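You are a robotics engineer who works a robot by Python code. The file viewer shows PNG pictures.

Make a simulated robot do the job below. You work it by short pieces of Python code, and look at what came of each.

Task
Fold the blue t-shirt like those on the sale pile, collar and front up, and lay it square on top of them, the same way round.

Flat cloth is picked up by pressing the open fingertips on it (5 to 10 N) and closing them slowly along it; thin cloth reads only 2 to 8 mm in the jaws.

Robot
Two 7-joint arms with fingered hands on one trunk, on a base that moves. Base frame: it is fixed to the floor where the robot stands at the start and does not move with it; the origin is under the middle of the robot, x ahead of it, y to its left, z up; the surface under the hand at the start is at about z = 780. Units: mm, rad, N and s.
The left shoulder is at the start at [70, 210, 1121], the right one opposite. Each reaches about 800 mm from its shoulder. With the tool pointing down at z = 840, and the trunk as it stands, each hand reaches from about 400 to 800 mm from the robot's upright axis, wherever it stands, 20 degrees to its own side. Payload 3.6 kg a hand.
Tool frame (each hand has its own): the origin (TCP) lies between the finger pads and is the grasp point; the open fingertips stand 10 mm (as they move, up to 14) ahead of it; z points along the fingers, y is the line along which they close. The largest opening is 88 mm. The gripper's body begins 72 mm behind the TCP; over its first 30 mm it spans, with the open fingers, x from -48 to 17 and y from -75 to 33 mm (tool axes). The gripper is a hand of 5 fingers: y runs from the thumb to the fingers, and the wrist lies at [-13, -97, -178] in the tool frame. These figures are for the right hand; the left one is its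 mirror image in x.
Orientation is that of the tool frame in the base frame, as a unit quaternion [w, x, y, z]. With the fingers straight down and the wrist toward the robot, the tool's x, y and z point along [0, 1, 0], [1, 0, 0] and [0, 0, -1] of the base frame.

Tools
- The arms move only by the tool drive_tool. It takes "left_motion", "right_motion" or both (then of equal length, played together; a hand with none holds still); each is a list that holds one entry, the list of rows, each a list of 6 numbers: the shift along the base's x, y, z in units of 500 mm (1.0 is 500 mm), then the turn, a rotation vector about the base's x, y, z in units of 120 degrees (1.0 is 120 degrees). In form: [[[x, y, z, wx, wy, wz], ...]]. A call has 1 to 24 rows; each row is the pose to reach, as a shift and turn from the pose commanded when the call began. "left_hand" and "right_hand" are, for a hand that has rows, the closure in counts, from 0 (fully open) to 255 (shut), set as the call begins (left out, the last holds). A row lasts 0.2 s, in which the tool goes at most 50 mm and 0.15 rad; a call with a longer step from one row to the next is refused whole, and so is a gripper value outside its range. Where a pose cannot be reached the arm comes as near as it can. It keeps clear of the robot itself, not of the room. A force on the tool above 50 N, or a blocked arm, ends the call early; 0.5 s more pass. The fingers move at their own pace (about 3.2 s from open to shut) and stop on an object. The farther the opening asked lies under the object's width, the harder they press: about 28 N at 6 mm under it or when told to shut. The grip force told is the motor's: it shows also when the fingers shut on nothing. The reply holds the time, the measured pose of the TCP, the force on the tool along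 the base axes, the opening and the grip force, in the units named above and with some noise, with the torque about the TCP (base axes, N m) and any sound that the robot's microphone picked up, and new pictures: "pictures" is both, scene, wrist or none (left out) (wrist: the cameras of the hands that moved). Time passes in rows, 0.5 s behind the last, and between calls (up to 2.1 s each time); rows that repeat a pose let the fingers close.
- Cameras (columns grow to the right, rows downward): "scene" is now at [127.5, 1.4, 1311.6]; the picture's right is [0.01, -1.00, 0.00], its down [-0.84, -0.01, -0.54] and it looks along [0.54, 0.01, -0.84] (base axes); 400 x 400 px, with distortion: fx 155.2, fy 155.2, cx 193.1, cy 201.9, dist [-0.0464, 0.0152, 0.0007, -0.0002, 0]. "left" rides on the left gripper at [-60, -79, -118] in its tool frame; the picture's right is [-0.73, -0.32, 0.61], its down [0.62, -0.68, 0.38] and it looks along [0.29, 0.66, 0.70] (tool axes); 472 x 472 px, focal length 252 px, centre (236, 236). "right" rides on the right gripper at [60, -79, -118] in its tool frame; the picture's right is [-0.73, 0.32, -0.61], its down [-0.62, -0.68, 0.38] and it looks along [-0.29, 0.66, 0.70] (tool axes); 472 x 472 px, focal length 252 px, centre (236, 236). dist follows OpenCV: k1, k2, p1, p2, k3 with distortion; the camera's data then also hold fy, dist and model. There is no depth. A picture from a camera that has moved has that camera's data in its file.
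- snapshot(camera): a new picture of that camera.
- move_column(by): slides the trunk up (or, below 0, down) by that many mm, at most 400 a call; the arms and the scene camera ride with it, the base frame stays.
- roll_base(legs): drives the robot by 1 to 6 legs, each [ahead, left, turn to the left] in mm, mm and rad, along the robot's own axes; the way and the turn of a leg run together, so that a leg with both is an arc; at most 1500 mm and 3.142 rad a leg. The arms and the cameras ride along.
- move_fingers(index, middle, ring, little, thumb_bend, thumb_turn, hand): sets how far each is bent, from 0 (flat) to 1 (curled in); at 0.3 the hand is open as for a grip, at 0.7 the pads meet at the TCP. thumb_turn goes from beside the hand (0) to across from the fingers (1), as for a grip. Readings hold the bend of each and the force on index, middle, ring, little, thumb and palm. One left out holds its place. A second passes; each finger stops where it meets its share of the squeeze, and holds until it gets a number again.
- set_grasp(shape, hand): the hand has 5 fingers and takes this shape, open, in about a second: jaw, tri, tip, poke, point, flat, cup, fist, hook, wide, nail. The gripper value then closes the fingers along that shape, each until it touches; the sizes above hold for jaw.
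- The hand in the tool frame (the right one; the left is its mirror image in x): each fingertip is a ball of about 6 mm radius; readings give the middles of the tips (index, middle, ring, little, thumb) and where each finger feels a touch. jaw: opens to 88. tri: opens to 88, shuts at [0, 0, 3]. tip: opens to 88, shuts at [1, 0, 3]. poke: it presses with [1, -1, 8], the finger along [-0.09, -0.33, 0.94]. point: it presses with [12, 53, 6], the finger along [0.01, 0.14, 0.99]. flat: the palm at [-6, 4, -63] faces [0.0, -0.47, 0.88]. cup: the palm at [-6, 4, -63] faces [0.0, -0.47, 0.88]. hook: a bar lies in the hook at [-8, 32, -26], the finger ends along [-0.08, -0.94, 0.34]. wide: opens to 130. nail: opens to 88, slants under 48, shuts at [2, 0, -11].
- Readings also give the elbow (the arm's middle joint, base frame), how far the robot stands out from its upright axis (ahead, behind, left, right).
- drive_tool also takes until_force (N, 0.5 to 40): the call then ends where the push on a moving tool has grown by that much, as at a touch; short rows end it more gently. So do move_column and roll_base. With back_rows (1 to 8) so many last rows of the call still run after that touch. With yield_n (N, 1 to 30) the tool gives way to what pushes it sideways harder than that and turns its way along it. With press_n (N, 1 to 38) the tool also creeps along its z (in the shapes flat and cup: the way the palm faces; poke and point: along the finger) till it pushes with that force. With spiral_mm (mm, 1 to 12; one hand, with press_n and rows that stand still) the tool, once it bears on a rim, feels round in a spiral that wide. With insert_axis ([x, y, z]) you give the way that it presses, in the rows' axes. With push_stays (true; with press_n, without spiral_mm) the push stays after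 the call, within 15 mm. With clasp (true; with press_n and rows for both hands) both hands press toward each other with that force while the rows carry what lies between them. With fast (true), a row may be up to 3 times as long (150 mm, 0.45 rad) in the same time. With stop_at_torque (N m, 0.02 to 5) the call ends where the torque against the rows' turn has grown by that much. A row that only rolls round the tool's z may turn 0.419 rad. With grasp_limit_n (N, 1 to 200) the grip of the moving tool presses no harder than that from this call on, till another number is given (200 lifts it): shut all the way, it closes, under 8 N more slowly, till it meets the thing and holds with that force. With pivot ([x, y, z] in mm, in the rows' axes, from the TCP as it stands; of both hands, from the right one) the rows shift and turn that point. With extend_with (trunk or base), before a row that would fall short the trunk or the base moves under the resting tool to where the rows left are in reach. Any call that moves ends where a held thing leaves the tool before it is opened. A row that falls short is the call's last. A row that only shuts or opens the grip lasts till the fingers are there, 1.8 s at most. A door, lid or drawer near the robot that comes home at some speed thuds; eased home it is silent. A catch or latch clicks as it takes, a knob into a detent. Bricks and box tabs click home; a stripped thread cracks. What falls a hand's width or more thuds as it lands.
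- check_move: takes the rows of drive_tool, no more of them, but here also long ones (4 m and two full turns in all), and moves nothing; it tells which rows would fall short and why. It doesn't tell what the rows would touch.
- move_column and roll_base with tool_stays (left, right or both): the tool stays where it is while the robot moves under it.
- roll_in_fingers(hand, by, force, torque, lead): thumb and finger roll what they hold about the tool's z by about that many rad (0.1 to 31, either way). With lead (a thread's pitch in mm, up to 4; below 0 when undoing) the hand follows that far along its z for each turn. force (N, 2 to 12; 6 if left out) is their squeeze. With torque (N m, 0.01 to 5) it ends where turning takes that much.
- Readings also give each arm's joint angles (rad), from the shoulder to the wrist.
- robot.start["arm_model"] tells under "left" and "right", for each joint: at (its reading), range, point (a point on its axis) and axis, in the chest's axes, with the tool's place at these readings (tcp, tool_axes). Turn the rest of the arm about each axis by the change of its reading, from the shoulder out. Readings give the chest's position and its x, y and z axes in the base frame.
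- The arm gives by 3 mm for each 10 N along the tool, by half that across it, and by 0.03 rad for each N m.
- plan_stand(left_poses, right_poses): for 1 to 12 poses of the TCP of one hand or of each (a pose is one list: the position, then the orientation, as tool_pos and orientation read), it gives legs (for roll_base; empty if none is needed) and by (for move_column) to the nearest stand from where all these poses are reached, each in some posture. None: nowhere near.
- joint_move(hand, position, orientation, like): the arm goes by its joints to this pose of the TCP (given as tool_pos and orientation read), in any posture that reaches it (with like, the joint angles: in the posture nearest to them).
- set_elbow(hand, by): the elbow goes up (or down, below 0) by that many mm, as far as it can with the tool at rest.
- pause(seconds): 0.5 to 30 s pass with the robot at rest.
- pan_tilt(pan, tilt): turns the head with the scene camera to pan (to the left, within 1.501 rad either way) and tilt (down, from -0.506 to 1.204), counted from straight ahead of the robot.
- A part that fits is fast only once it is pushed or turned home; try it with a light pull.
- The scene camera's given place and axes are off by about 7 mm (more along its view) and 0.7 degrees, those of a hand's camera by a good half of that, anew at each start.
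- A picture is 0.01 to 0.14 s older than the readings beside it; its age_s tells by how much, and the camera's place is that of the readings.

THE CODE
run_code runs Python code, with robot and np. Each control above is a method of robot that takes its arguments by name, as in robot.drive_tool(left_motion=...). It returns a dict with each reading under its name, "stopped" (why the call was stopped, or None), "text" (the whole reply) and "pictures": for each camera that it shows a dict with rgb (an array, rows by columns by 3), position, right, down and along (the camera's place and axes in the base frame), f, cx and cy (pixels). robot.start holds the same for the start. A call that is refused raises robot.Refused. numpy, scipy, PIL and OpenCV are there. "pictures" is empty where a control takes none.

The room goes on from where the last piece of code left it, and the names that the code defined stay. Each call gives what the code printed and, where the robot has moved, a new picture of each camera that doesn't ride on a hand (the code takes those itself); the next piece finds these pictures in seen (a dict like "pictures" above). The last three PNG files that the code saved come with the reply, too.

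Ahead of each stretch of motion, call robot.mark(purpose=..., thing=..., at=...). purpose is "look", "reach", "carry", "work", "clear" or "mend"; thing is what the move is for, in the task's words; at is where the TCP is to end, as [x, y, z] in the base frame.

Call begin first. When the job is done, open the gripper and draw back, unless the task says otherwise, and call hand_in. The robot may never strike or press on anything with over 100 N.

Request:
begin()

```text
The code runs in /workdir/runs/start0.
t: 0.0
left_tool_pos: [444.8, 232.0, 1003.0]
left_orientation: [0.0, 0.707, 0.707, 0.0]
left_ft_force: [0.0, 0.0, 0.0]
left_wrist_torque: [0.0, 0.0, 0.0]
left_finger_gap: 87.7
left_gripper_force: 0.1
left_shape: jaw
left_bend: [0.3, 0.3, 0.3, 0.3, 0.3, 0.97]
left_finger forces: [0.0, 0.0, 0.0, 0.0, 0.0, 0.0]
left_fingertips: [[-5.4, 49.2, 1.5], [8.6, 50.3, 2.5], [22.6, 49.9, 0.0], [36.1, 48.3, -15.5], [0.1, -49.7, 1.4]]
left_joint angles: [1.695, 1.244, -1.468, 2.353, 1.173, -1.412, 1.133]
left_elbow: [194.0, 492.0, 1140.0]
right_tool_pos: [534.5, -158.9, 1050.3]
right_orientation: [-0.001, 0.707, 0.707, -0.001]
right_ft_force: [0.0, 0.0, 0.0]
right_wrist_torque: [0.0, 0.0, 0.0]
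right_finger_gap: 87.7
right_gripper_force: 0.1
right_shape: jaw
right_bend: [0.3, 0.3, 0.3, 0.3, 0.3, 0.97]
right_finger forces: [0.0, 0.0, 0.1, 0.0, 0.0, 0.0]
right_fingertips: [[4.8, 48.8, 1.6], [-8.8, 49.9, 3.4], [-23.2, 51.1, 0.6], [-36.4, 48.1, -15.9], [0.0, -50.3, 1.6]]
right_joint angles: [1.862, 0.845, -1.576, 1.957, 1.248, -1.412, 1.14]
right_elbow: [286.0, -420.0, 1186.0]
trunk travel left (down, up): [-657.0, 283.0]
robot x, y, heading: [-0.4, -1.0, -0.004]
stands out: [600.0, 270.0, 560.0, 480.0]
chest position: [2.8, 0.4, 1121.2]
chest axes: [[1.0, 0.0, -0.0025], [0.0, 1.0, -0.0003], [0.0025, 0.0003, 1.0]]
head pan, tilt: [0.012, 0.998]
at 0 s; pictures: scene
```

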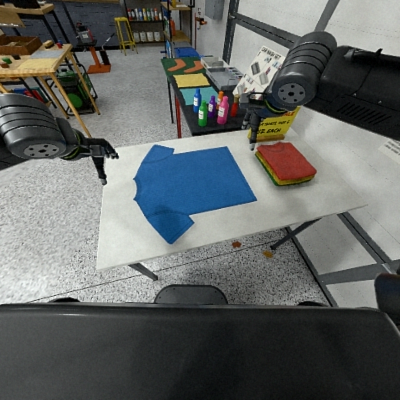

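```python
from PIL import Image
import cv2, json
print(robot.start.keys())
print(robot.start['arm_model'])
pics={}
for c in ['scene','left','right']:
    r=robot.snapshot(camera=c)
    p=r['pictures'][c]; pics[c]=p
    print(c,{k:v for k,v in p.items() if k!='rgb'})
Image.fromarray(pics['scene']['rgb']).resize((1200,1200),Image.LANCZOS).save('s.png')
Image.fromarray(pics['left']['rgb']).resize((944,944),Image.LANCZOS).save('l.png')
Image.fromarray(pics['right']['rgb']).resize((944,944),Image.LANCZOS).save('r.png')
```

```text
dict_keys(['stopped', 'text', 't', 'left_tool_pos', 'left_orientation', 'left_ft_force', 'left_wrist_torque', 'left_finger_gap', 'left_gripper_force', 'left_shape', 'left_bend', 'left_finger forces', 'left_fingertips', 'left_joint angles', 'left_elbow', 'right_tool_pos', 'right_orientation', 'right_ft_force', 'right_wrist_torque', 'right_finger_gap', 'right_gripper_force', 'right_shape', 'right_bend', 'right_finger forces', 'right_fingertips', 'right_joint angles', 'right_elbow', 'trunk travel left (down, up)', 'robot x, y, heading', 'stands out', 'chest position', 'chest axes', 'head pan, tilt', 'pictures', 'arm_model'])
{'left': {'at': [1.69437, 1.24459, -1.46782, 2.35323, 1.17216, -1.4118, 1.13185], 'range': [[-1.15192, 2.96706], [-0.40143, 2.56563], [-2.56563, 2.56563], [0.03491, 2.51327], [-2.86234, 2.86234], [-1.41372, 1.41372], [-3.00197, 3.00197]], 'point': [[67.2, 142.0, 0.4], [67.2, 209.9, 0.4], [96.4, 297.1, 4.1], [191.5, 491.2, 19.3], [257.0, 420.9, 36.5], [342.1, 243.9, 61.8], [375.4, 243.9, 18.0]], 'axis': [[0.0, -1.0, -0.0003], [-0.1258, -0.0003, 0.9921], [-0.3179, -0.9473, -0.0406], [0.2217, -0.0326, -0.9746], [-0.4296, 0.8939, -0.1277], [-0.7207, -0.4246, -0.5481], [-0.6053, -0.0001, 0.796]], 'slides': [False, False, False, False,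 False, False, False], 'tcp': [439.8, 231.3, -115.6], 'tool_axes': [[0.0002, 1.0, 0.0003], [1.0, -0.0002, 0.0044], [0.0044, 0.0003, -1.0]]}, 'right': {'at': [1.86296, 0.84387, -1.57568, 1.95721, 1.24721, -1.41249, 1.1404], 'range': [[-1.15192, 2.96706], [-0.40143, 2.56563], [-2.56563, 2.56563], [0.03491, 2.51327], [-2.86234, 2.86234], [-1.41372, 1.41372], [-3.00197, 3.00197]], 'point': [[67.2, -142.7, 0.3], [67.2, -210.7, 0.2], [125.7, -279.4, 18.0], [283.1, -420.6, 65.6], [347.6, -349.8, 84.7], [431.6, -172.2, 109.3], [464.8, -172.2, 65.5]], 'axis': [[0.0, -1.0, -0.0003], [0.2904, 0.0003, -0.9569], [0.6359, -0.7473, 0.1927], [-0.2869, 0.003, 0.958], [0.424, 0.8971, 0.1242], [0.7233, -0.4179, 0.5498], [0.6052, 0.0, -0.7961]], 'slides': [False, False, False, False, False, False, False], 'tcp': [529.2, -159.6, -68.2], 'tool_axes': [[0.0006, 1.0, 0.0005], [1.0, -0.0006, 0.0042], [0.0042, 0.0005, -1.0]]}}
scene {'position': array([ 127.5,    1.4, 1311.6]), 'right': array([ 1.240e-02, -9.999e-01,  3.000e-04]), 'down': array([-0.8418, -0.0106, -0.5396]), 'along': array([ 0.5396,  0.0064, -0.8419]), 'f': 155.2, 'cx': 193.1, 'cy': 201.9, 'fy': 155.2, 'dist': array([-0.0464,  0.0152,  0.0007, -0.0002,  0.    ]), 'model': 'radial', 'age_s': 0.125}
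left {'position': array([ 366. ,  172.2, 1120.1]), 'right': array([-0.3234, -0.7274, -0.6052]), 'down': array([-0.6825,  0.6224, -0.3833]), 'along': array([ 0.6555,  0.2891, -0.6977]), 'f': 251.6, 'cx': 236.0, 'cy': 236.0, 'age_s': 0.121}
right {'position': array([ 455. ,  -99.3, 1168.7]), 'right': array([ 0.3244, -0.7249,  0.6078]), 'down': array([-0.6818, -0.6245, -0.3809]), 'along': array([ 0.6557, -0.2908, -0.6968]), 'f': 251.6, 'cx': 236.0, 'cy': 236.0, 'age_s': 0.11}
at 0 s; pictures: s.png, l.png, r.png
```

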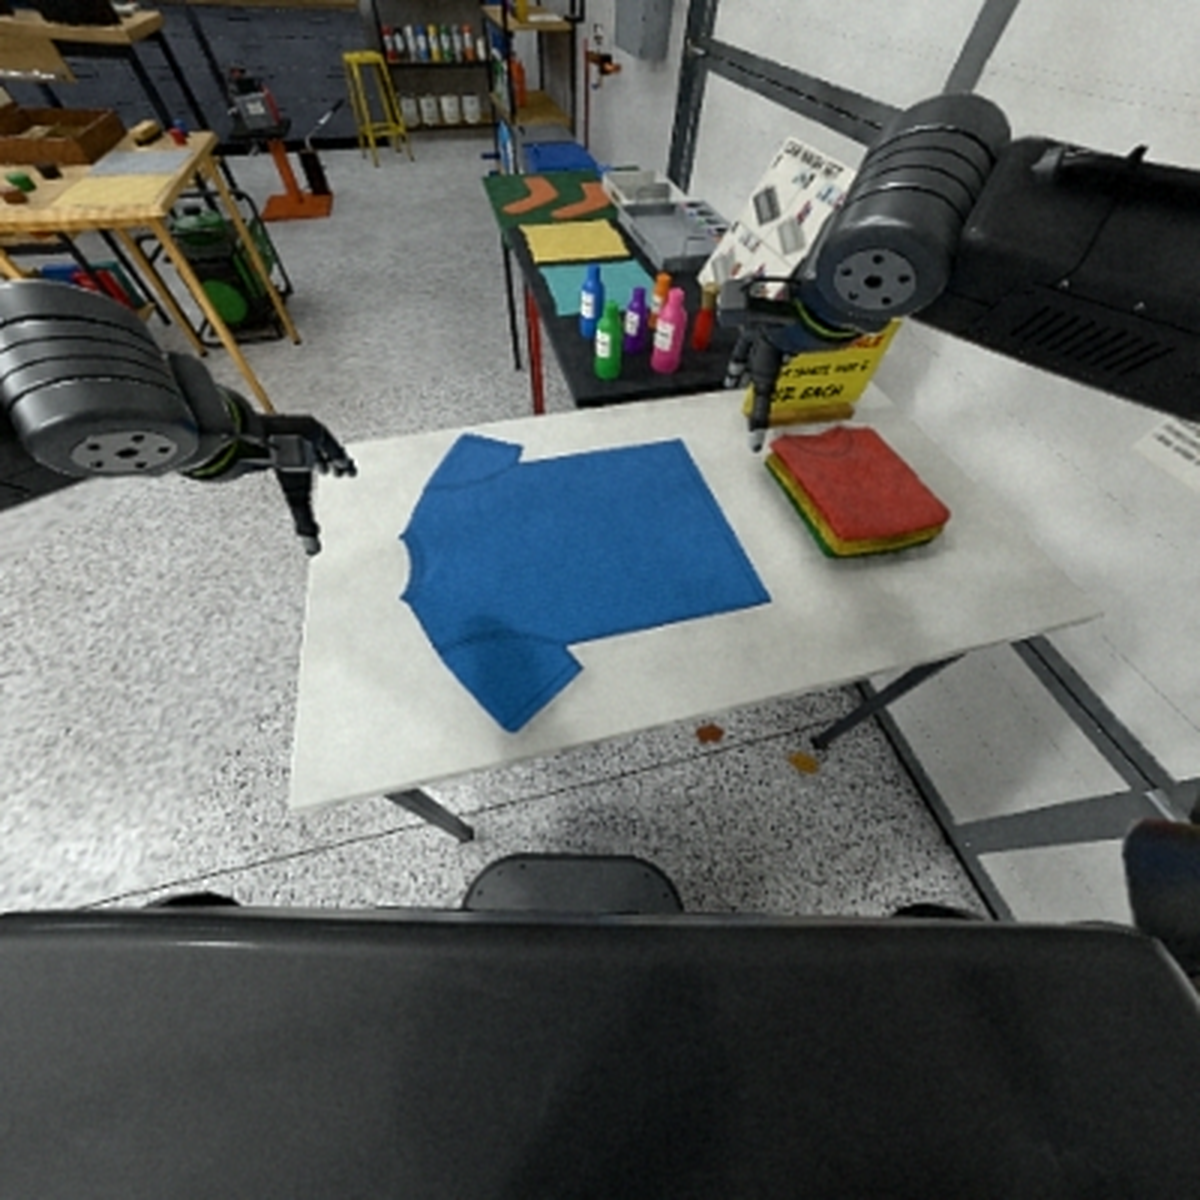

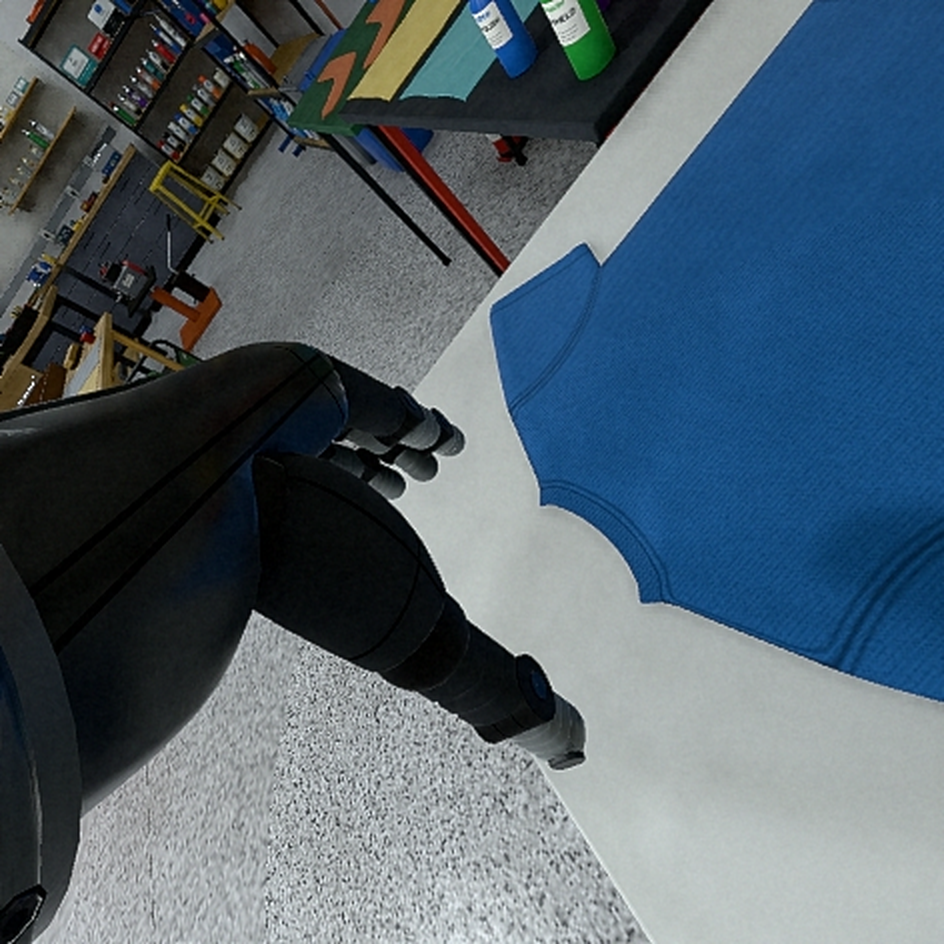

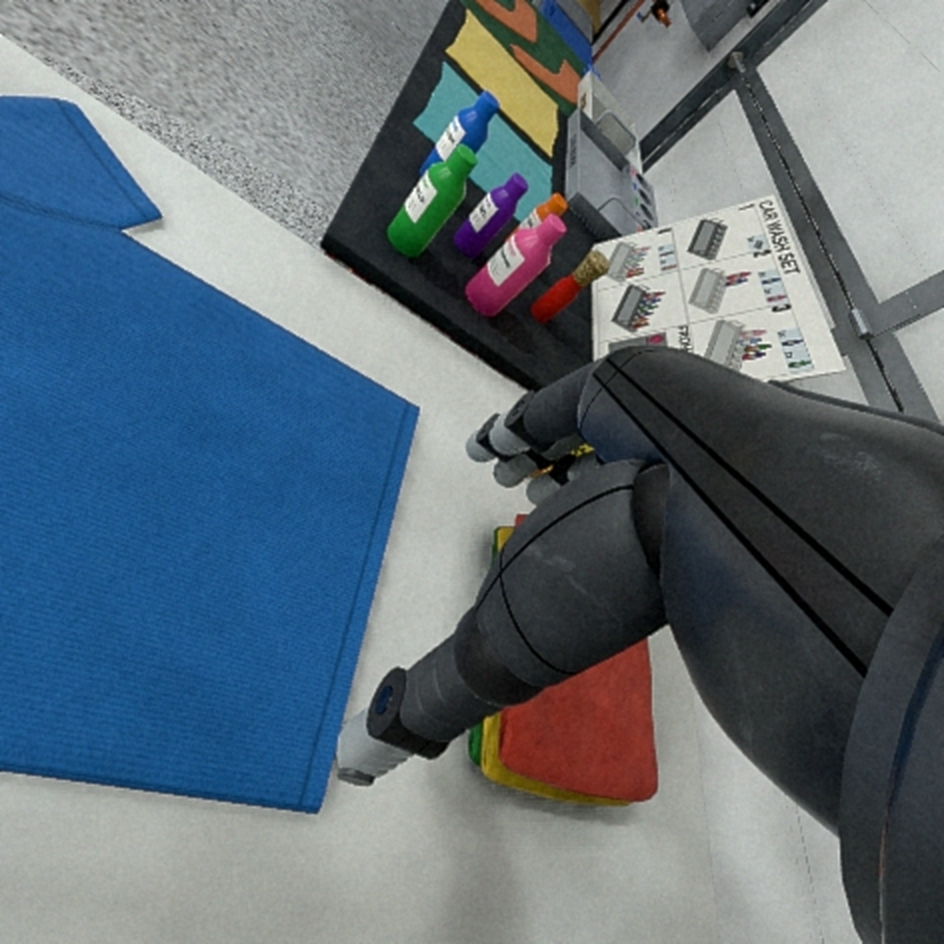

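```python
def proj(p,P):
    P=np.asarray(P,float); d=P-np.asarray(p['position'])
    x=d@np.asarray(p['right']); y=d@np.asarray(p['down']); z=d@np.asarray(p['along'])
    z=np.where(z>1,z,np.nan)
    a=x/z;b=y/z
    if 'dist' in p:
        k1,k2,p1,p2,k3=p['dist']; r2=a*a+b*b; s=1+k1*r2+k2*r2**2+k3*r2**3
        a,b=a*s+2*p1*a*b+p2*(r2+2*a*a), b*s+p1*(r2+2*b*b)+2*p2*a*b
    return np.stack([p['f']*a+p['cx'],p.get('fy',p['f'])*b+p['cy']],-1)
def ray(p,u,v):
    a=(u-p['cx'])/p['f']; b=(v-p['cy'])/p.get('fy',p['f'])
    if 'dist' in p:
        q=cv2.undistortPoints(np.array([[[a,b]]],float),np.eye(3),np.array(p['dist'],float))[0,0]; a,b=q
    d=a*np.asarray(p['right'])+b*np.asarray(p['down'])+np.asarray(p['along'])
    return np.asarray(p['position'],float),d/np.linalg.norm(d)
def unproj(p,u,v,z=780):
    o,d=ray(p,u,v); return o+d*(z-o[2])/d[2]
def tri(obs):
    A=np.zeros((3,3));b=np.zeros(3);R=[]
    for p,u,v in obs:
        o,d=ray(p,u,v);M=np.eye(3)-np.outer(d,d);A+=M;b+=M@o;R.append((o,M))
    X=np.linalg.solve(A,b);return X,[round(float(np.linalg.norm(M@(X-o))),1) for o,M in R]
def ortho(p,z=780,xr=(200,1000),yr=(-800,400),s=1.0,grid=100):
    xs=np.arange(xr[1],xr[0],-1/s); ys=np.arange(yr[1],yr[0],-1/s)
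    X,Y=np.meshgrid(xs,ys,indexing='ij')
    uv=proj(p,np.stack([X,Y,np.full_like(X,z)],-1)); uv=np.nan_to_num(uv,nan=-10)
    im=cv2.remap(np.ascontiguousarray(p['rgb']).astype(np.uint8),(uv[...,0]-0.5).astype(np.float32),(uv[...,1]-0.5).astype(np.float32),cv2.INTER_CUBIC)
    if grid:
        for x in range(int(np.ceil(xr[0]/grid))*grid,xr[1],grid):
            r=int((xr[1]-x)*s); im[r:r+1,::3]=(255,0,255); cv2.putText(im,str(x),(2,r-2),0,0.45,(255,0,255),1)
        for y in range(int(np.ceil(yr[0]/grid))*grid,yr[1],grid):
            c=int((yr[1]-y)*s); im[::3,c:c+1]=(255,0,255); cv2.putText(im,str(y),(c+2,12),0,0.45,(255,0,255),1)
    return im
def avg(c,n=6):
    L=[robot.snapshot(camera=c)['pictures'][c] for _ in range(n)]
    p=dict(L[-1]); p['rgb']=np.mean([l['rgb'].astype(float) for l in L],0).round().astype(np.uint8); return p
def save(im,n): Image.fromarray(im).save(n)
def crop(p,u0,v0,u1,v1,k): return cv2.resize(p['rgb'][v0:v1,u0:u1],None,fx=k,fy=k,interpolation=cv2.INTER_CUBIC)
S0=avg('scene',10);L0=avg('left',4);R0=avg('right',4)
save(ortho(S0),'o1.png'); save(ortho(R0),'o2.png'); save(crop(S0,235,100,335,200,10),'o3.png')
```

```text
at 0 s; pictures: o1.png, o2.png, o3.png
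```

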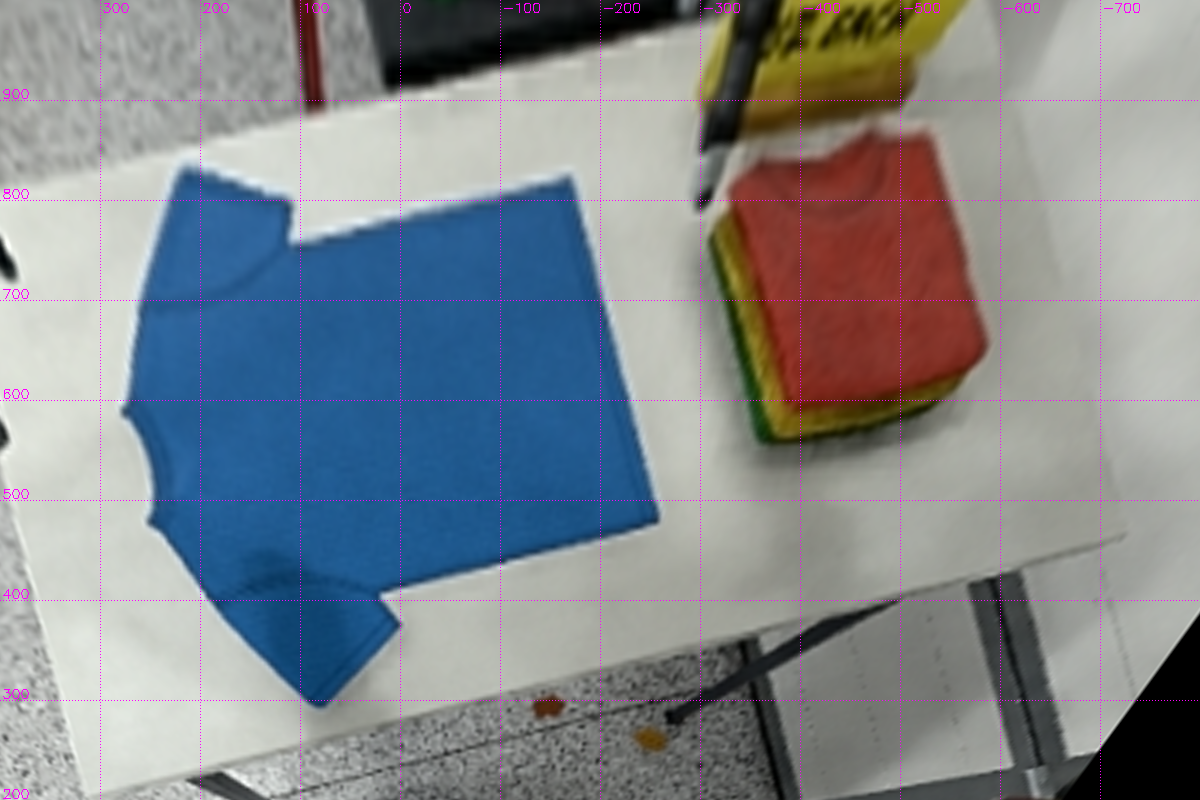

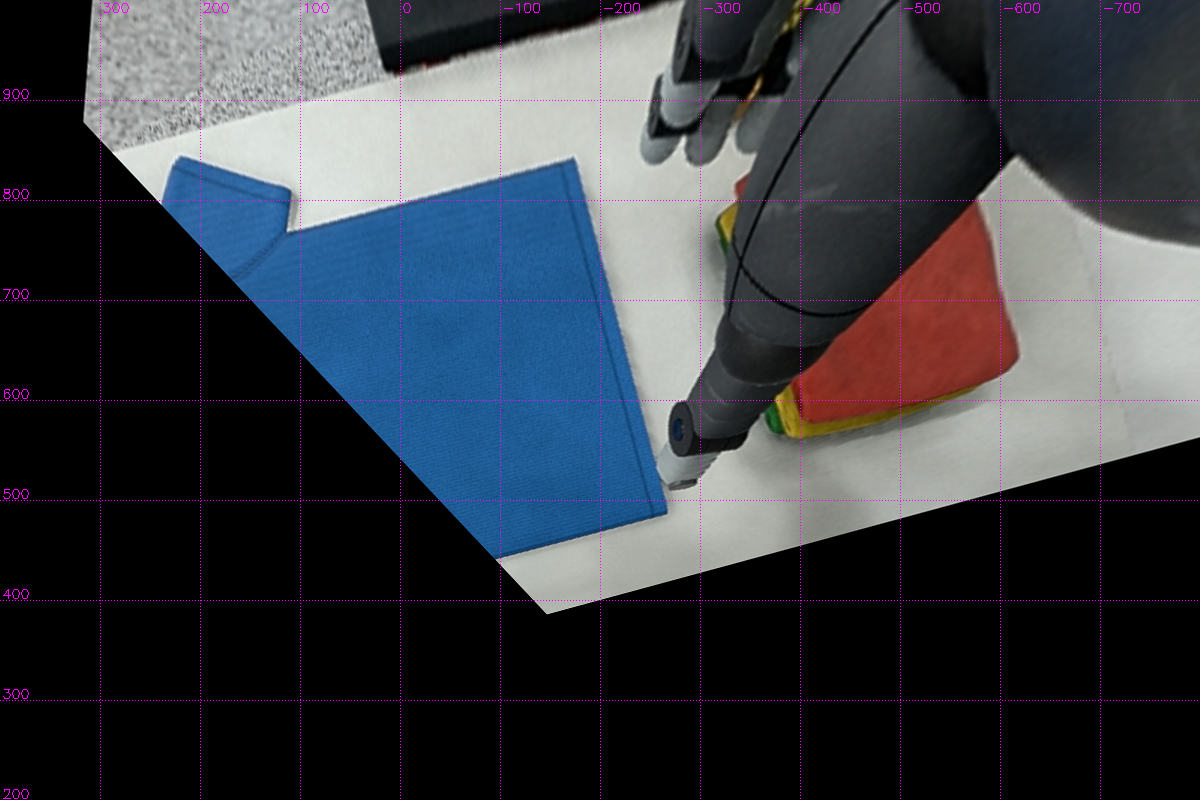

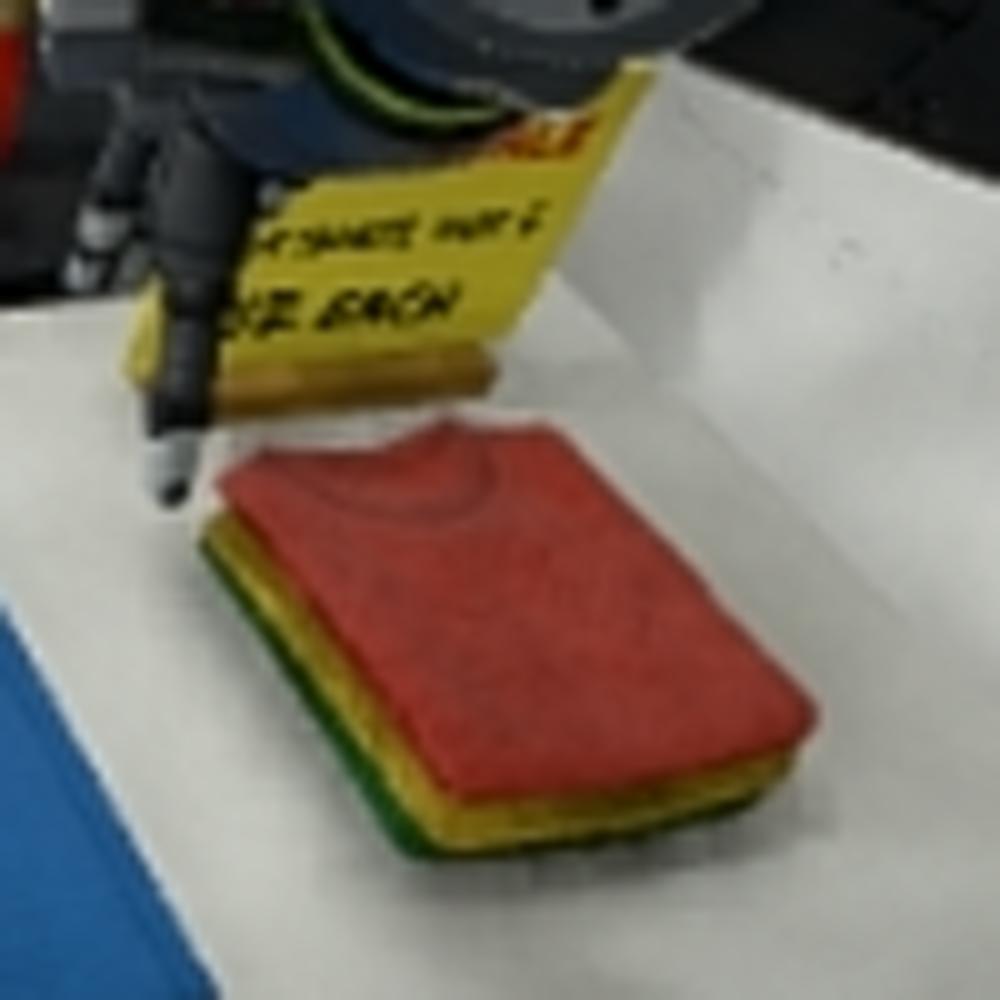

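```python
save(ortho(L0,xr=(250,900),yr=(-250,400),s=1.6),'o1.png'); save(crop(R0,210,230,360,430,6),'o2.png'); save(crop(S0,120,130,270,255,8),'o3.png')
```

```text
at 0 s; pictures: o1.png, o2.png, o3.png
```

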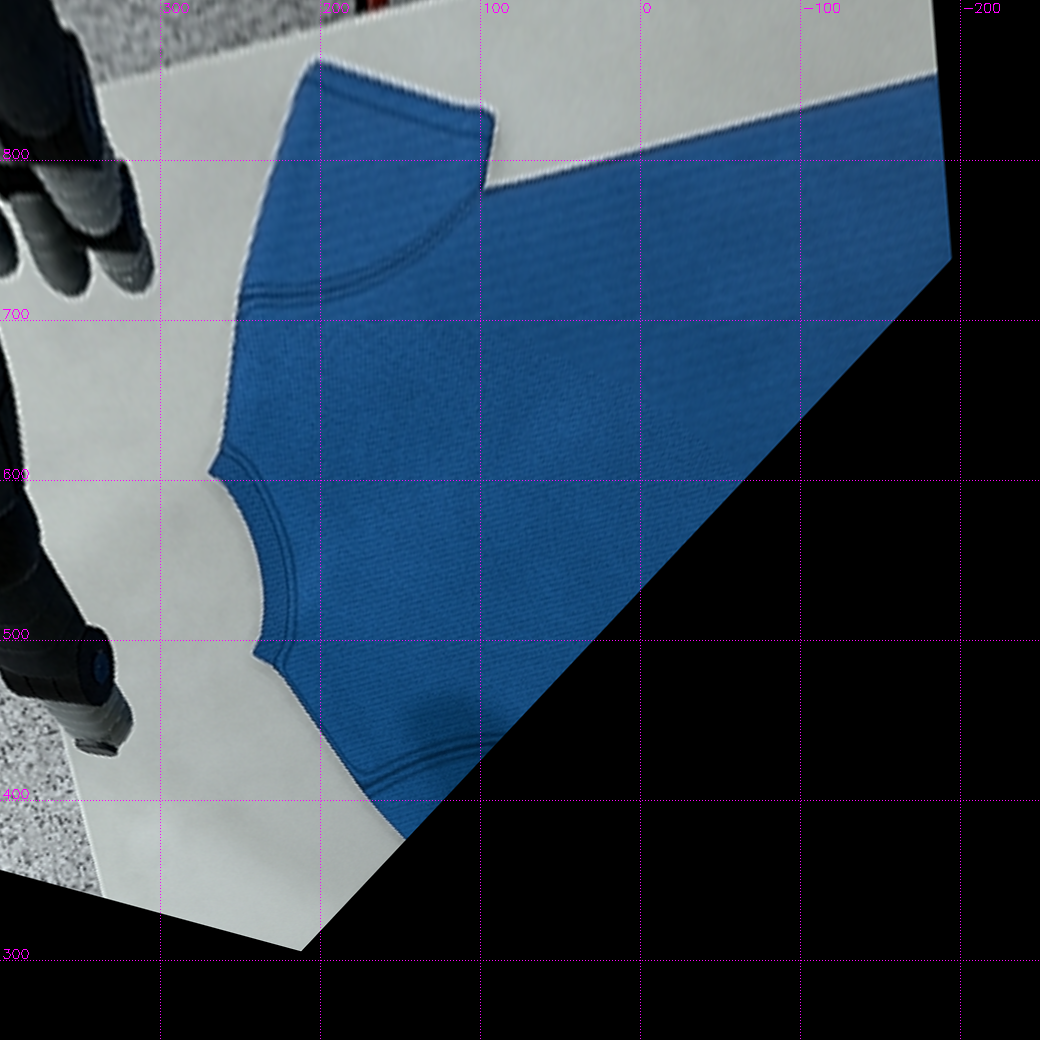

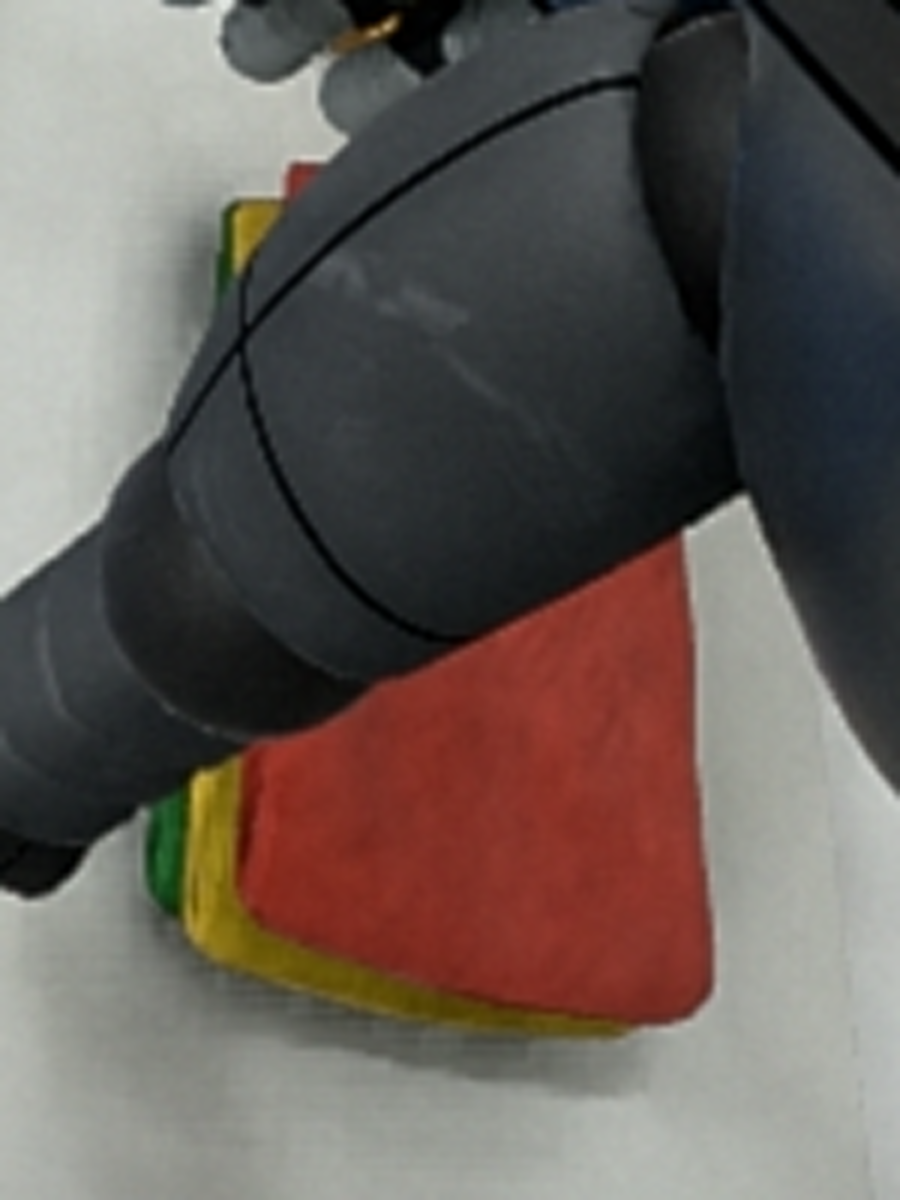

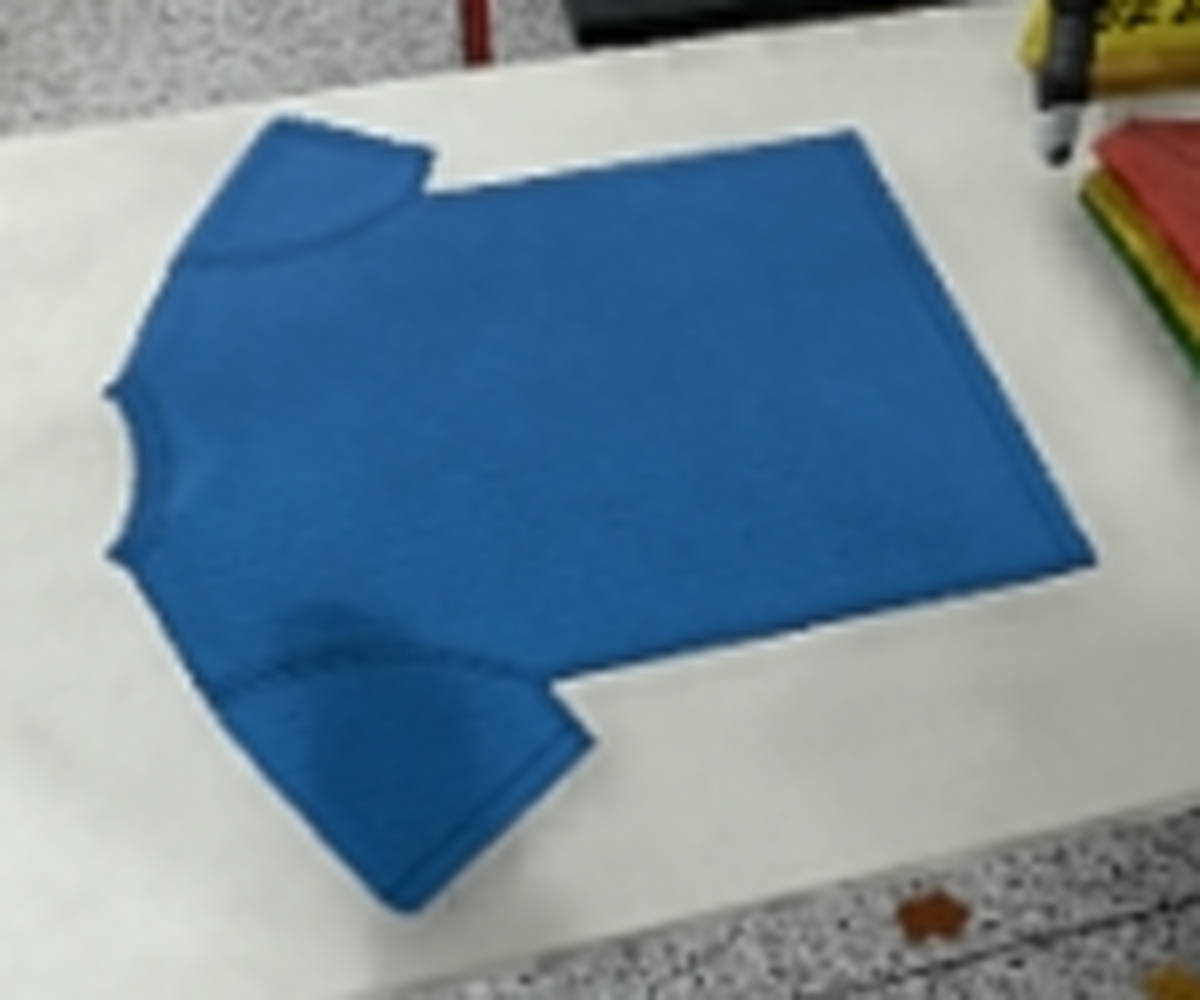

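```python
Sf=dict(fst=(154.75,144.25),fsl=(174.5,148.6),fa=(173,154.25),fh=(227.1,146.25),nh=(257.4,200.6),na=(189.1,215.75),nsl=(194.6,222.75),nst=(170.6,244.75),cf=(133,178.9),cn=(133.1,199.4))
Lf=dict(fst=(245.5,155),fsl=(292,121.5),fa=(300.5,132.5),cf=(270.5,252),cn=(321,301))
Rf=dict(fst=(31,49.5),fsl=(81.5,108.5),fa=(61,115.5),fh=(210,203.5),nh=(159.5,406.5))
np.set_printoptions(precision=1,suppress=True)
for k in Sf:
    obs=[(p,*f[k]) for p,f in ((S0,Sf),(L0,Lf),(R0,Rf)) if k in f]
    print(k, tri(obs) if len(obs)>1 else '', [unproj(*o,785)[:2] for o in obs])
print('red corners')
print(tri([(S0,235+21.8,100+48.3),(R0,210+287/6,230+162/6)]))
print(tri([(S0,235+45.5,100+79.5),(R0,210+255/6,230+915/6)]))
print(tri([(S0,235+81.8,100+72),(R0,210+705/6,230+1010/6)]))
print('green',tri([(S0,235+41,100+85),(R0,210+155/6,230+900/6)]))
```

```text
fst (array([811.2, 205.7, 805.9]), [6.6, 5.3, 1.6]) [array([829.2, 215.2]), array([850.3, 206.6]), array([833.3, 222.4])]
fsl (array([789.1, 100.2, 800.1]), [10.1, 7.4, 3.1]) [array([793.7, 106.4]), array([821.4,  92.7]), array([805.9, 106.7])]
fa (array([751.9, 105.1, 796.3]), [11.0, 7.9, 3.3]) [array([749.7, 110.5]), array([777.3,  98.3]), array([764.8, 110.5])]
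fh (array([ 892.4, -185.7,  729.3]), [3.2, 3.2]) [array([ 817.2, -170.2]), array([ 838.6, -172.3])]
nh (array([ 488.9, -270.9,  764.3]), [3.2, 3.2]) [array([ 474.7, -257.2]), array([ 487. , -265.5])]
na  [array([402.1,  19.9])]
nsl  [array([373.2,  -1.3])]
nst  [array([289.2,  80.5])]
cf (array([585. , 268.1, 796. ]), [9.2, 9.2]) [array([584.4, 276.8]), array([602.3, 267.5])]
cn (array([485.7, 248.5, 778. ]), [9.3, 9.3]) [array([474.2, 251.5]), array([489.8, 240.5])]
red corners
(array([ 822.9, -336.1,  771.5]), [1.5, 1.5])
(array([ 564.7, -370.7,  818.9]), [6.4, 6.4])
(array([ 610.5, -546.1,  823.7]), [6.8, 6.8])
green (array([ 567.4, -370. ,  776.9]), [5.4, 5.4])
at 0 s; pictures: none, as the robot has not moved
```

```python
from scipy.spatial.transform import Rotation as Rot
from scipy.optimize import least_squares
def q2R(q): return Rot.from_quat([q[1],q[2],q[3],q[0]]).as_matrix()
def R2q(R):
    q=Rot.from_matrix(R).as_quat(); return [float(q[3]),float(q[0]),float(q[1]),float(q[2])]
st=robot.start
for h in ('left','right'):
    R=q2R(st[h+'_orientation']); tips=np.array(st[h+'_tool_pos'])+np.array(st[h+'_fingertips'])@R.T
    print(h,proj(S0,tips), proj(L0 if h=='left' else R0,tips))
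im=cv2.resize(S0['rgb'],None,fx=12,fy=12,interpolation=cv2.INTER_CUBIC)
for h in ('left','right'):
    R=q2R(st[h+'_orientation']); tips=np.array(st[h+'_tool_pos'])+np.array(st[h+'_fingertips'])@R.T
    for u,v in proj(S0,tips): cv2.circle(im,(int(u*12),int(v*12)),4,(255,0,0),-1)
save(np.hstack([im[135*12:195*12,85*12:130*12],im[100*12:160*12,230*12:275*12]]),'o1.png')
```

```text
left [[119.7 154.2]
 [115.4 154.2]
 [110.4 153.7]
 [103.5 149.9]
 [107.5 179.2]] [[223.3 224.9]
 [210.4 236.4]
 [195.3 247. ]
 [167.7 252.4]
 [275.6 368.8]]
right [[245.8 123.4]
 [250.  123.8]
 [254.8 122.8]
 [261.2 118.2]
 [254.2 143.8]] [[247.4 225.7]
 [259.1 237.3]
 [275.1 246.5]
 [302.8 252.5]
 [193.7 368. ]]
at 0 s; pictures: o1.png
```

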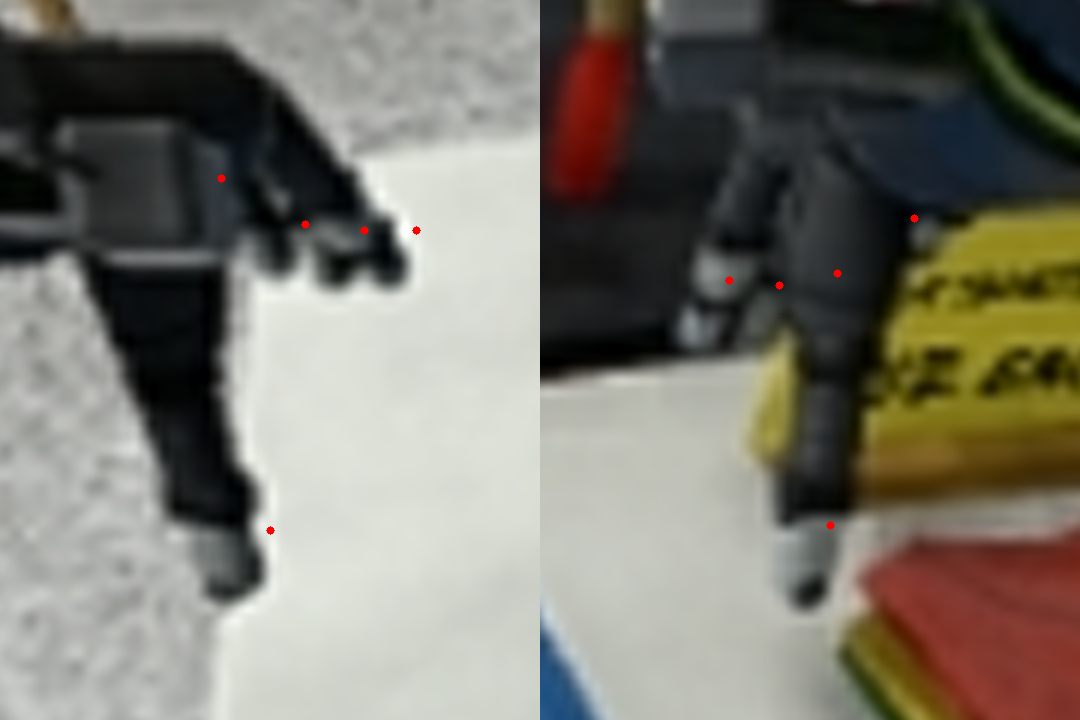

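```python
def corr(p,c):
    q=dict(p); M=np.stack([p['right'],p['down'],p['along']],1).astype(float)
    U,_,Vt=np.linalg.svd(M); M=U@Vt
    M2=M@Rot.from_rotvec(np.radians(c[3:6])).as_matrix()
    q['position']=np.asarray(p['position'],float)+M@np.asarray(c[:3]); q['right'],q['down'],q['along']=M2.T; return q
def tipsW(r,h): return np.array(r[h+'_tool_pos'])+np.array(r[h+'_fingertips'])@q2R(r[h+'_orientation']).T
TL,TR=tipsW(st,'left'),tipsW(st,'right')
tipobs=[(TL[0],(117.25,157.2)),(TL[1],(113.2,157.2)),(TL[2],(107.9,156.2)),(TL[4],(104.3,183.1)),(TR[0],(242.9,127.3)),(TR[4],(251.9,148.6))]
keys=list(Sf)
def res(x):
    cs,cl,cr=x[:6],x[6:12],x[12:18]; z=x[18]; P=x[19:].reshape(-1,2)
    r=[cs/np.array([5,5,8,.6,.6,.6]),cl/np.array([3,3,4,.35,.35,.35]),cr/np.array([3,3,4,.35,.35,.35]),[(z-784)/6]]
    for p,f,s in ((corr(S0,cs),Sf,.5),(corr(L0,cl),Lf,.8),(corr(R0,cr),Rf,.8)):
        for i,k in enumerate(keys):
            if k in f: r.append((proj(p,[*P[i],z])-f[k])/s)
    for X,uv in tipobs: r.append((proj(corr(S0,cs),X)-uv)/1.2)
    D=dict(zip(keys,P)); d=lambda a,b:np.linalg.norm(D[a]-D[b])
    r.append(np.array([d('fh','cf')-d('nh','cn'),d('fh','cn')-d('nh','cf'),d('fh','na')-d('nh','fa'),d('fh','fa')-d('nh','na')])/3)
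    return np.concatenate(r)
x0=np.concatenate([np.zeros(18),[784],np.concatenate([unproj(S0,*Sf[k],784)[:2] for k in keys])])
sol=least_squares(res,x0); x=sol.x
np.set_printoptions(precision=2,suppress=True)
CC={'scene':x[:6],'left':x[6:12],'right':x[12:18]}; print(CC,x[18],sol.cost)
D=dict(zip(keys,x[19:].reshape(-1,2))); print(D)
O=(D['fh']+D['nh'])/2; U=(D['cf']+D['cn'])/2-O; print(O,np.linalg.norm(U)); U/=np.linalg.norm(U); V=np.array([U[1],-U[0]]); print(U,V,np.degrees(np.arctan2(V[1],V[0])))
for k in keys: print(k,(D[k]-O)@U,(D[k]-O)@V)
S0c,L0c,R0c=corr(S0,CC['scene']),corr(L0,CC['left']),corr(R0,CC['right'])
print(tri([(S0c,235+21.8,100+48.3),(R0c,210+287/6,230+162/6)]))
print(tri([(S0c,235+45.5,100+79.5),(R0c,210+255/6,230+915/6)]))
print(tri([(S0c,235+81.8,100+72),(R0c,210+705/6,230+1010/6)]))
print('green',tri([(S0c,235+41,100+85),(R0c,210+155/6,230+900/6)]))
save(np.hstack([ortho(S0c,z=822,xr=(500,950),yr=(-620,-250),s=2,grid=50),ortho(R0c,z=822,xr=(500,950),yr=(-620,-250),s=2,grid=50)]),'o1.png')
```

```text
{'scene': array([ 4.42, -7.43,  0.85,  0.4 ,  0.38, -0.4 ]), 'left': array([-0.02,  2.62, -0.5 , -0.34,  0.03,  0.03]), 'right': array([ 2.31,  0.02,  2.64, -0.3 ,  0.37,  0.31])} 789.281992674371 10.386102859222799
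{'fst': array([835.33, 210.71]), 'fsl': array([807.32,  97.95]), 'fa': array([765.94, 102.31]), 'fh': array([ 835.96, -178.54]), 'nh': array([ 488.19, -267.57]), 'na': array([413.28,  11.45]), 'nsl': array([383.99,  -9.91]), 'nst': array([299.34,  71.65]), 'cf': array([594.22, 268.98]), 'cn': array([483.93, 241.92])}
[ 662.07 -223.05] 494.0579319386904
[-0.25  0.97] [0.97 0.25] 14.416082228069104
fst 376.97306286881246 275.792182497377
fsl 274.7315626525138 220.59229506125604
fa 289.26203642555384 181.5967676563818
fh -0.17613640105657613 179.4920457295006
nh 0.1761364010565486 -179.4920457295006
na 289.05876610648306 -182.58116167960586
nsl 275.6632095877982 -216.26285125968337
nst 375.73026008046884 -277.94898756060667
cf 493.43055091420393 56.77418028481743
cn 494.68531296317684 -56.774180284817334
(array([ 772.72, -311.55,  828.48]), [1.1, 1.1])
(array([ 558.61, -360.86,  844.29]), [1.7, 1.7])
(array([ 602.61, -530.32,  847.89]), [0.3, 0.3])
green (array([ 560.88, -359.85,  805.38]), [1.0, 1.0])
at 0 s; pictures: o1.png
```

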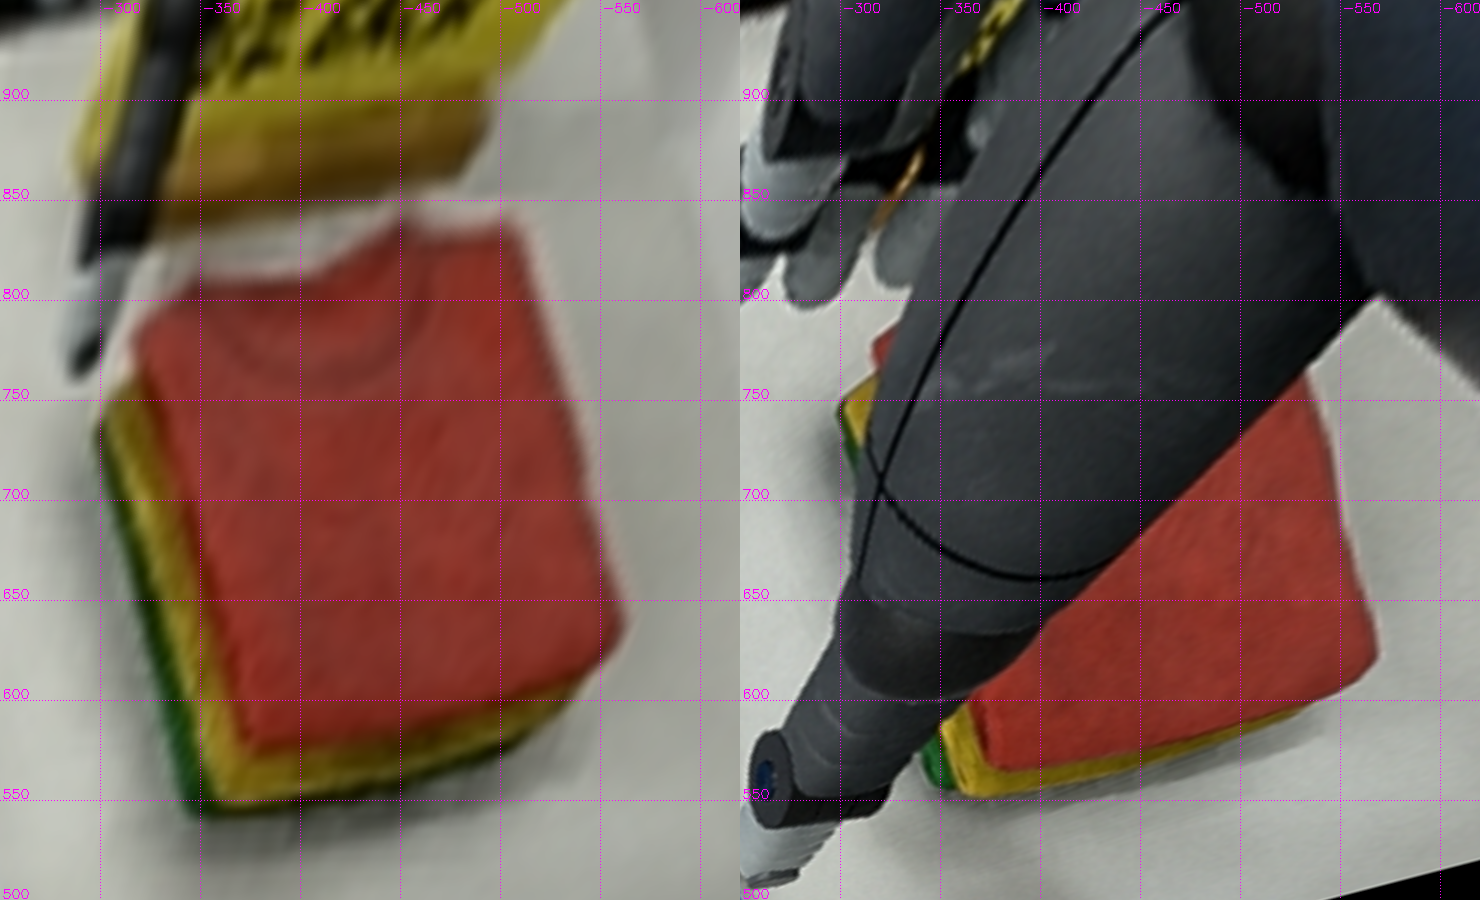

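```python
AM=st['arm_model']
def fk(h,q,full=False):
    m=AM[h]; R=np.eye(3); t=np.zeros(3); pts=[]
    for i in range(7):
        a=np.array(m['axis'][i]);a=a/np.linalg.norm(a); p=np.array(m['point'][i])
        pts.append(R@p+t)
        Ri=Rot.from_rotvec(a*(q[i]-m['at'][i])).as_matrix()
        t=t+R@(p-Ri@p); R=R@Ri
    P=R@np.array(m['tcp'])+t; T=R@np.array(m['tool_axes']).T
    return (P,T,np.array(pts)) if full else (P,T)
def Rz(a): return Rot.from_euler('z',a,degrees=True).as_matrix()
RD=np.array([[0,1,0],[1,0,0],[0,0,-1.]]).T
def tool(yaw,pitch=0,roll=0):
    # yaw: direction of tool y in the base (deg); pitch>0: fingers point forward along that direction; roll about tool y
    return Rz(yaw)@RD@Rot.from_euler('x',-pitch,degrees=True).as_matrix()@Rot.from_euler('y',roll,degrees=True).as_matrix()
def ik(h,P,T,base=(0,0,0),cz=1121,q0=None,n=4):
    B=Rz(base[2]); Pc=B.T@(np.array(P,float)-[base[0],base[1],cz])-[2.8,0,0]; Tc=B.T@T
    rg=np.array(AM[h]['range']); best=None; rng=np.random.default_rng(0)
    for k in range(n):
        s=np.array(AM[h]['at'] if q0 is None else q0)+(rng.normal(0,.5,7) if k else 0); s=np.clip(s,rg[:,0]+1e-3,rg[:,1]-1e-3)
        def f(q):
            p,t=fk(h,q); return np.concatenate([(p-Pc),200*Rot.from_matrix(t@Tc.T).as_rotvec(),0.05*(q-s)])
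        r=least_squares(f,s,bounds=(rg[:,0],rg[:,1]),max_nfev=40); e=np.linalg.norm(r.fun[:6])
        if best is None or e<best[0]: best=(e,r.x)
        if e<1: break
    return best
A0=14.4
def W(u,v,z): return np.array([*(O+u*U+v*V),z])
print(tool(0,20)[:,2])
import time; t0=time.time()
for cz in (1121,1050,980):
  for h,y in (('left',150),):
    for yaw in (0,-45,-90):
        print(cz,yaw,[(x,int(ik(h,[x,y,795],tool(yaw),cz=cz,n=2)[0])) for x in (250,300,350,400,700,750,800,850)])
print(time.time()-t0)
```

```text
[ 0.34  0.   -0.94]
1121 0 [(250, 63), (300, 33), (350, 0), (400, 0), (700, 0), (750, 2), (800, 41), (850, 82)]
1121 -45 [(250, 40), (300, 11), (350, 0), (400, 0), (700, 0), (750, 28), (800, 66), (850, 105)]
1121 -90 [(250, 0), (300, 0), (350, 0), (400, 0), (700, 42), (750, 77), (800, 113), (850, 150)]
1050 0 [(250, 96), (300, 64), (350, 29), (400, 0), (700, 0), (750, 0), (800, 30), (850, 70)]
1050 -45 [(250, 72), (300, 39), (350, 4), (400, 0), (700, 0), (750, 18), (800, 55), (850, 94)]
1050 -90 [(250, 20), (300, 0), (350, 0), (400, 0), (700, 33), (750, 68), (800, 104), (850, 140)]
980 0 [(250, 103), (300, 71), (350, 37), (400, 1), (700, 0), (750, 0), (800, 25), (850, 64)]
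980 -45 [(250, 83), (300, 48), (350, 13), (400, 0), (700, 0), (750, 14), (800, 51), (850, 88)]
980 -90 [(250, 31), (300, 0), (350, 0), (400, 0), (700, 30), (750, 65), (800, 100), (850, 136)]
6.705577373504639
at 0 s; pictures: none, as the robot has not moved
```

```python
g=(255*(crop(S0,100,230,300,330,6)/255.)**0.6).astype(np.uint8); save(g,'o1.png')
for nm,uv,z in (('Lfoot',(156.5,279),0),('Rfoot',(273,248),0),('Lleg top',(132,266),700),('basefront',(191,285),250),('baseL',(155,302),250),('baseR',(227,302),250),('tabNL',(96.5,269.5),780),('tabNR',(368,205),780),('tabFL',(107,149),780),('tabF',(240,131),780)):
    P=unproj(S0c,*uv,z); print(nm,P,'uv',(P[:2]-O)@U,(P[:2]-O)@V)
print('robot uv',(-O)@U,(-O)@V)
def pose(P,T): return [float(a) for a in P]+R2q(T)
r=robot.plan_stand(left_poses=[pose(W(365,240,795),tool(A0)),pose(W(365,-50,800),tool(A0))],right_poses=[pose(W(25,155,795),tool(A0)),pose(W(25,30,800),tool(A0))]); print(r['text'])
r=robot.plan_stand(left_poses=[pose(W(365,-240,795),tool(A0)),pose(W(365,50,800),tool(A0))],right_poses=[pose(W(25,-155,795),tool(A0)),pose(W(25,-30,800),tool(A0))]); print(r['text'])
```

```text
Lfoot [276.73 268.06   0.  ] uv 571.5874852157044 -250.93837730025675
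Rfoot [ 530.82 -698.81    0.  ] uv -428.1047694266549 -245.5709962663163
Lleg top [242.95 221.94 700.  ] uv 535.3296982996281 -295.14362164203504
basefront [220.25   0.86 250.  ] uv 326.85915236221604 -372.1638122868947
baseL [126.82 208.76 250.  ] uv 551.4765866067106 -410.89729491989414
baseR [ 133.1  -211.72  250.  ] uv 142.67111911390361 -509.498036483507
tabNL [214.71 306.16 780.  ] uv 623.925534436386 -301.5272139563121
tabNR [ 483.05 -749.38  780.  ] uv -465.1844597201971 -304.41885945267865
tabFL [811.5  463.69 780.  ] uv 627.9181679672496 315.69305690125015
tabF [ 995.97 -276.87  780.  ] uv -135.2487160000828 309.98146231750553
robot uv 380.85937761185875 -585.6970651285161
legs: [[300.0, -75.0, 0.0]]
by: 100.0
legs: []
by: 0.0
at 0 s; pictures: scene, o1.png
```

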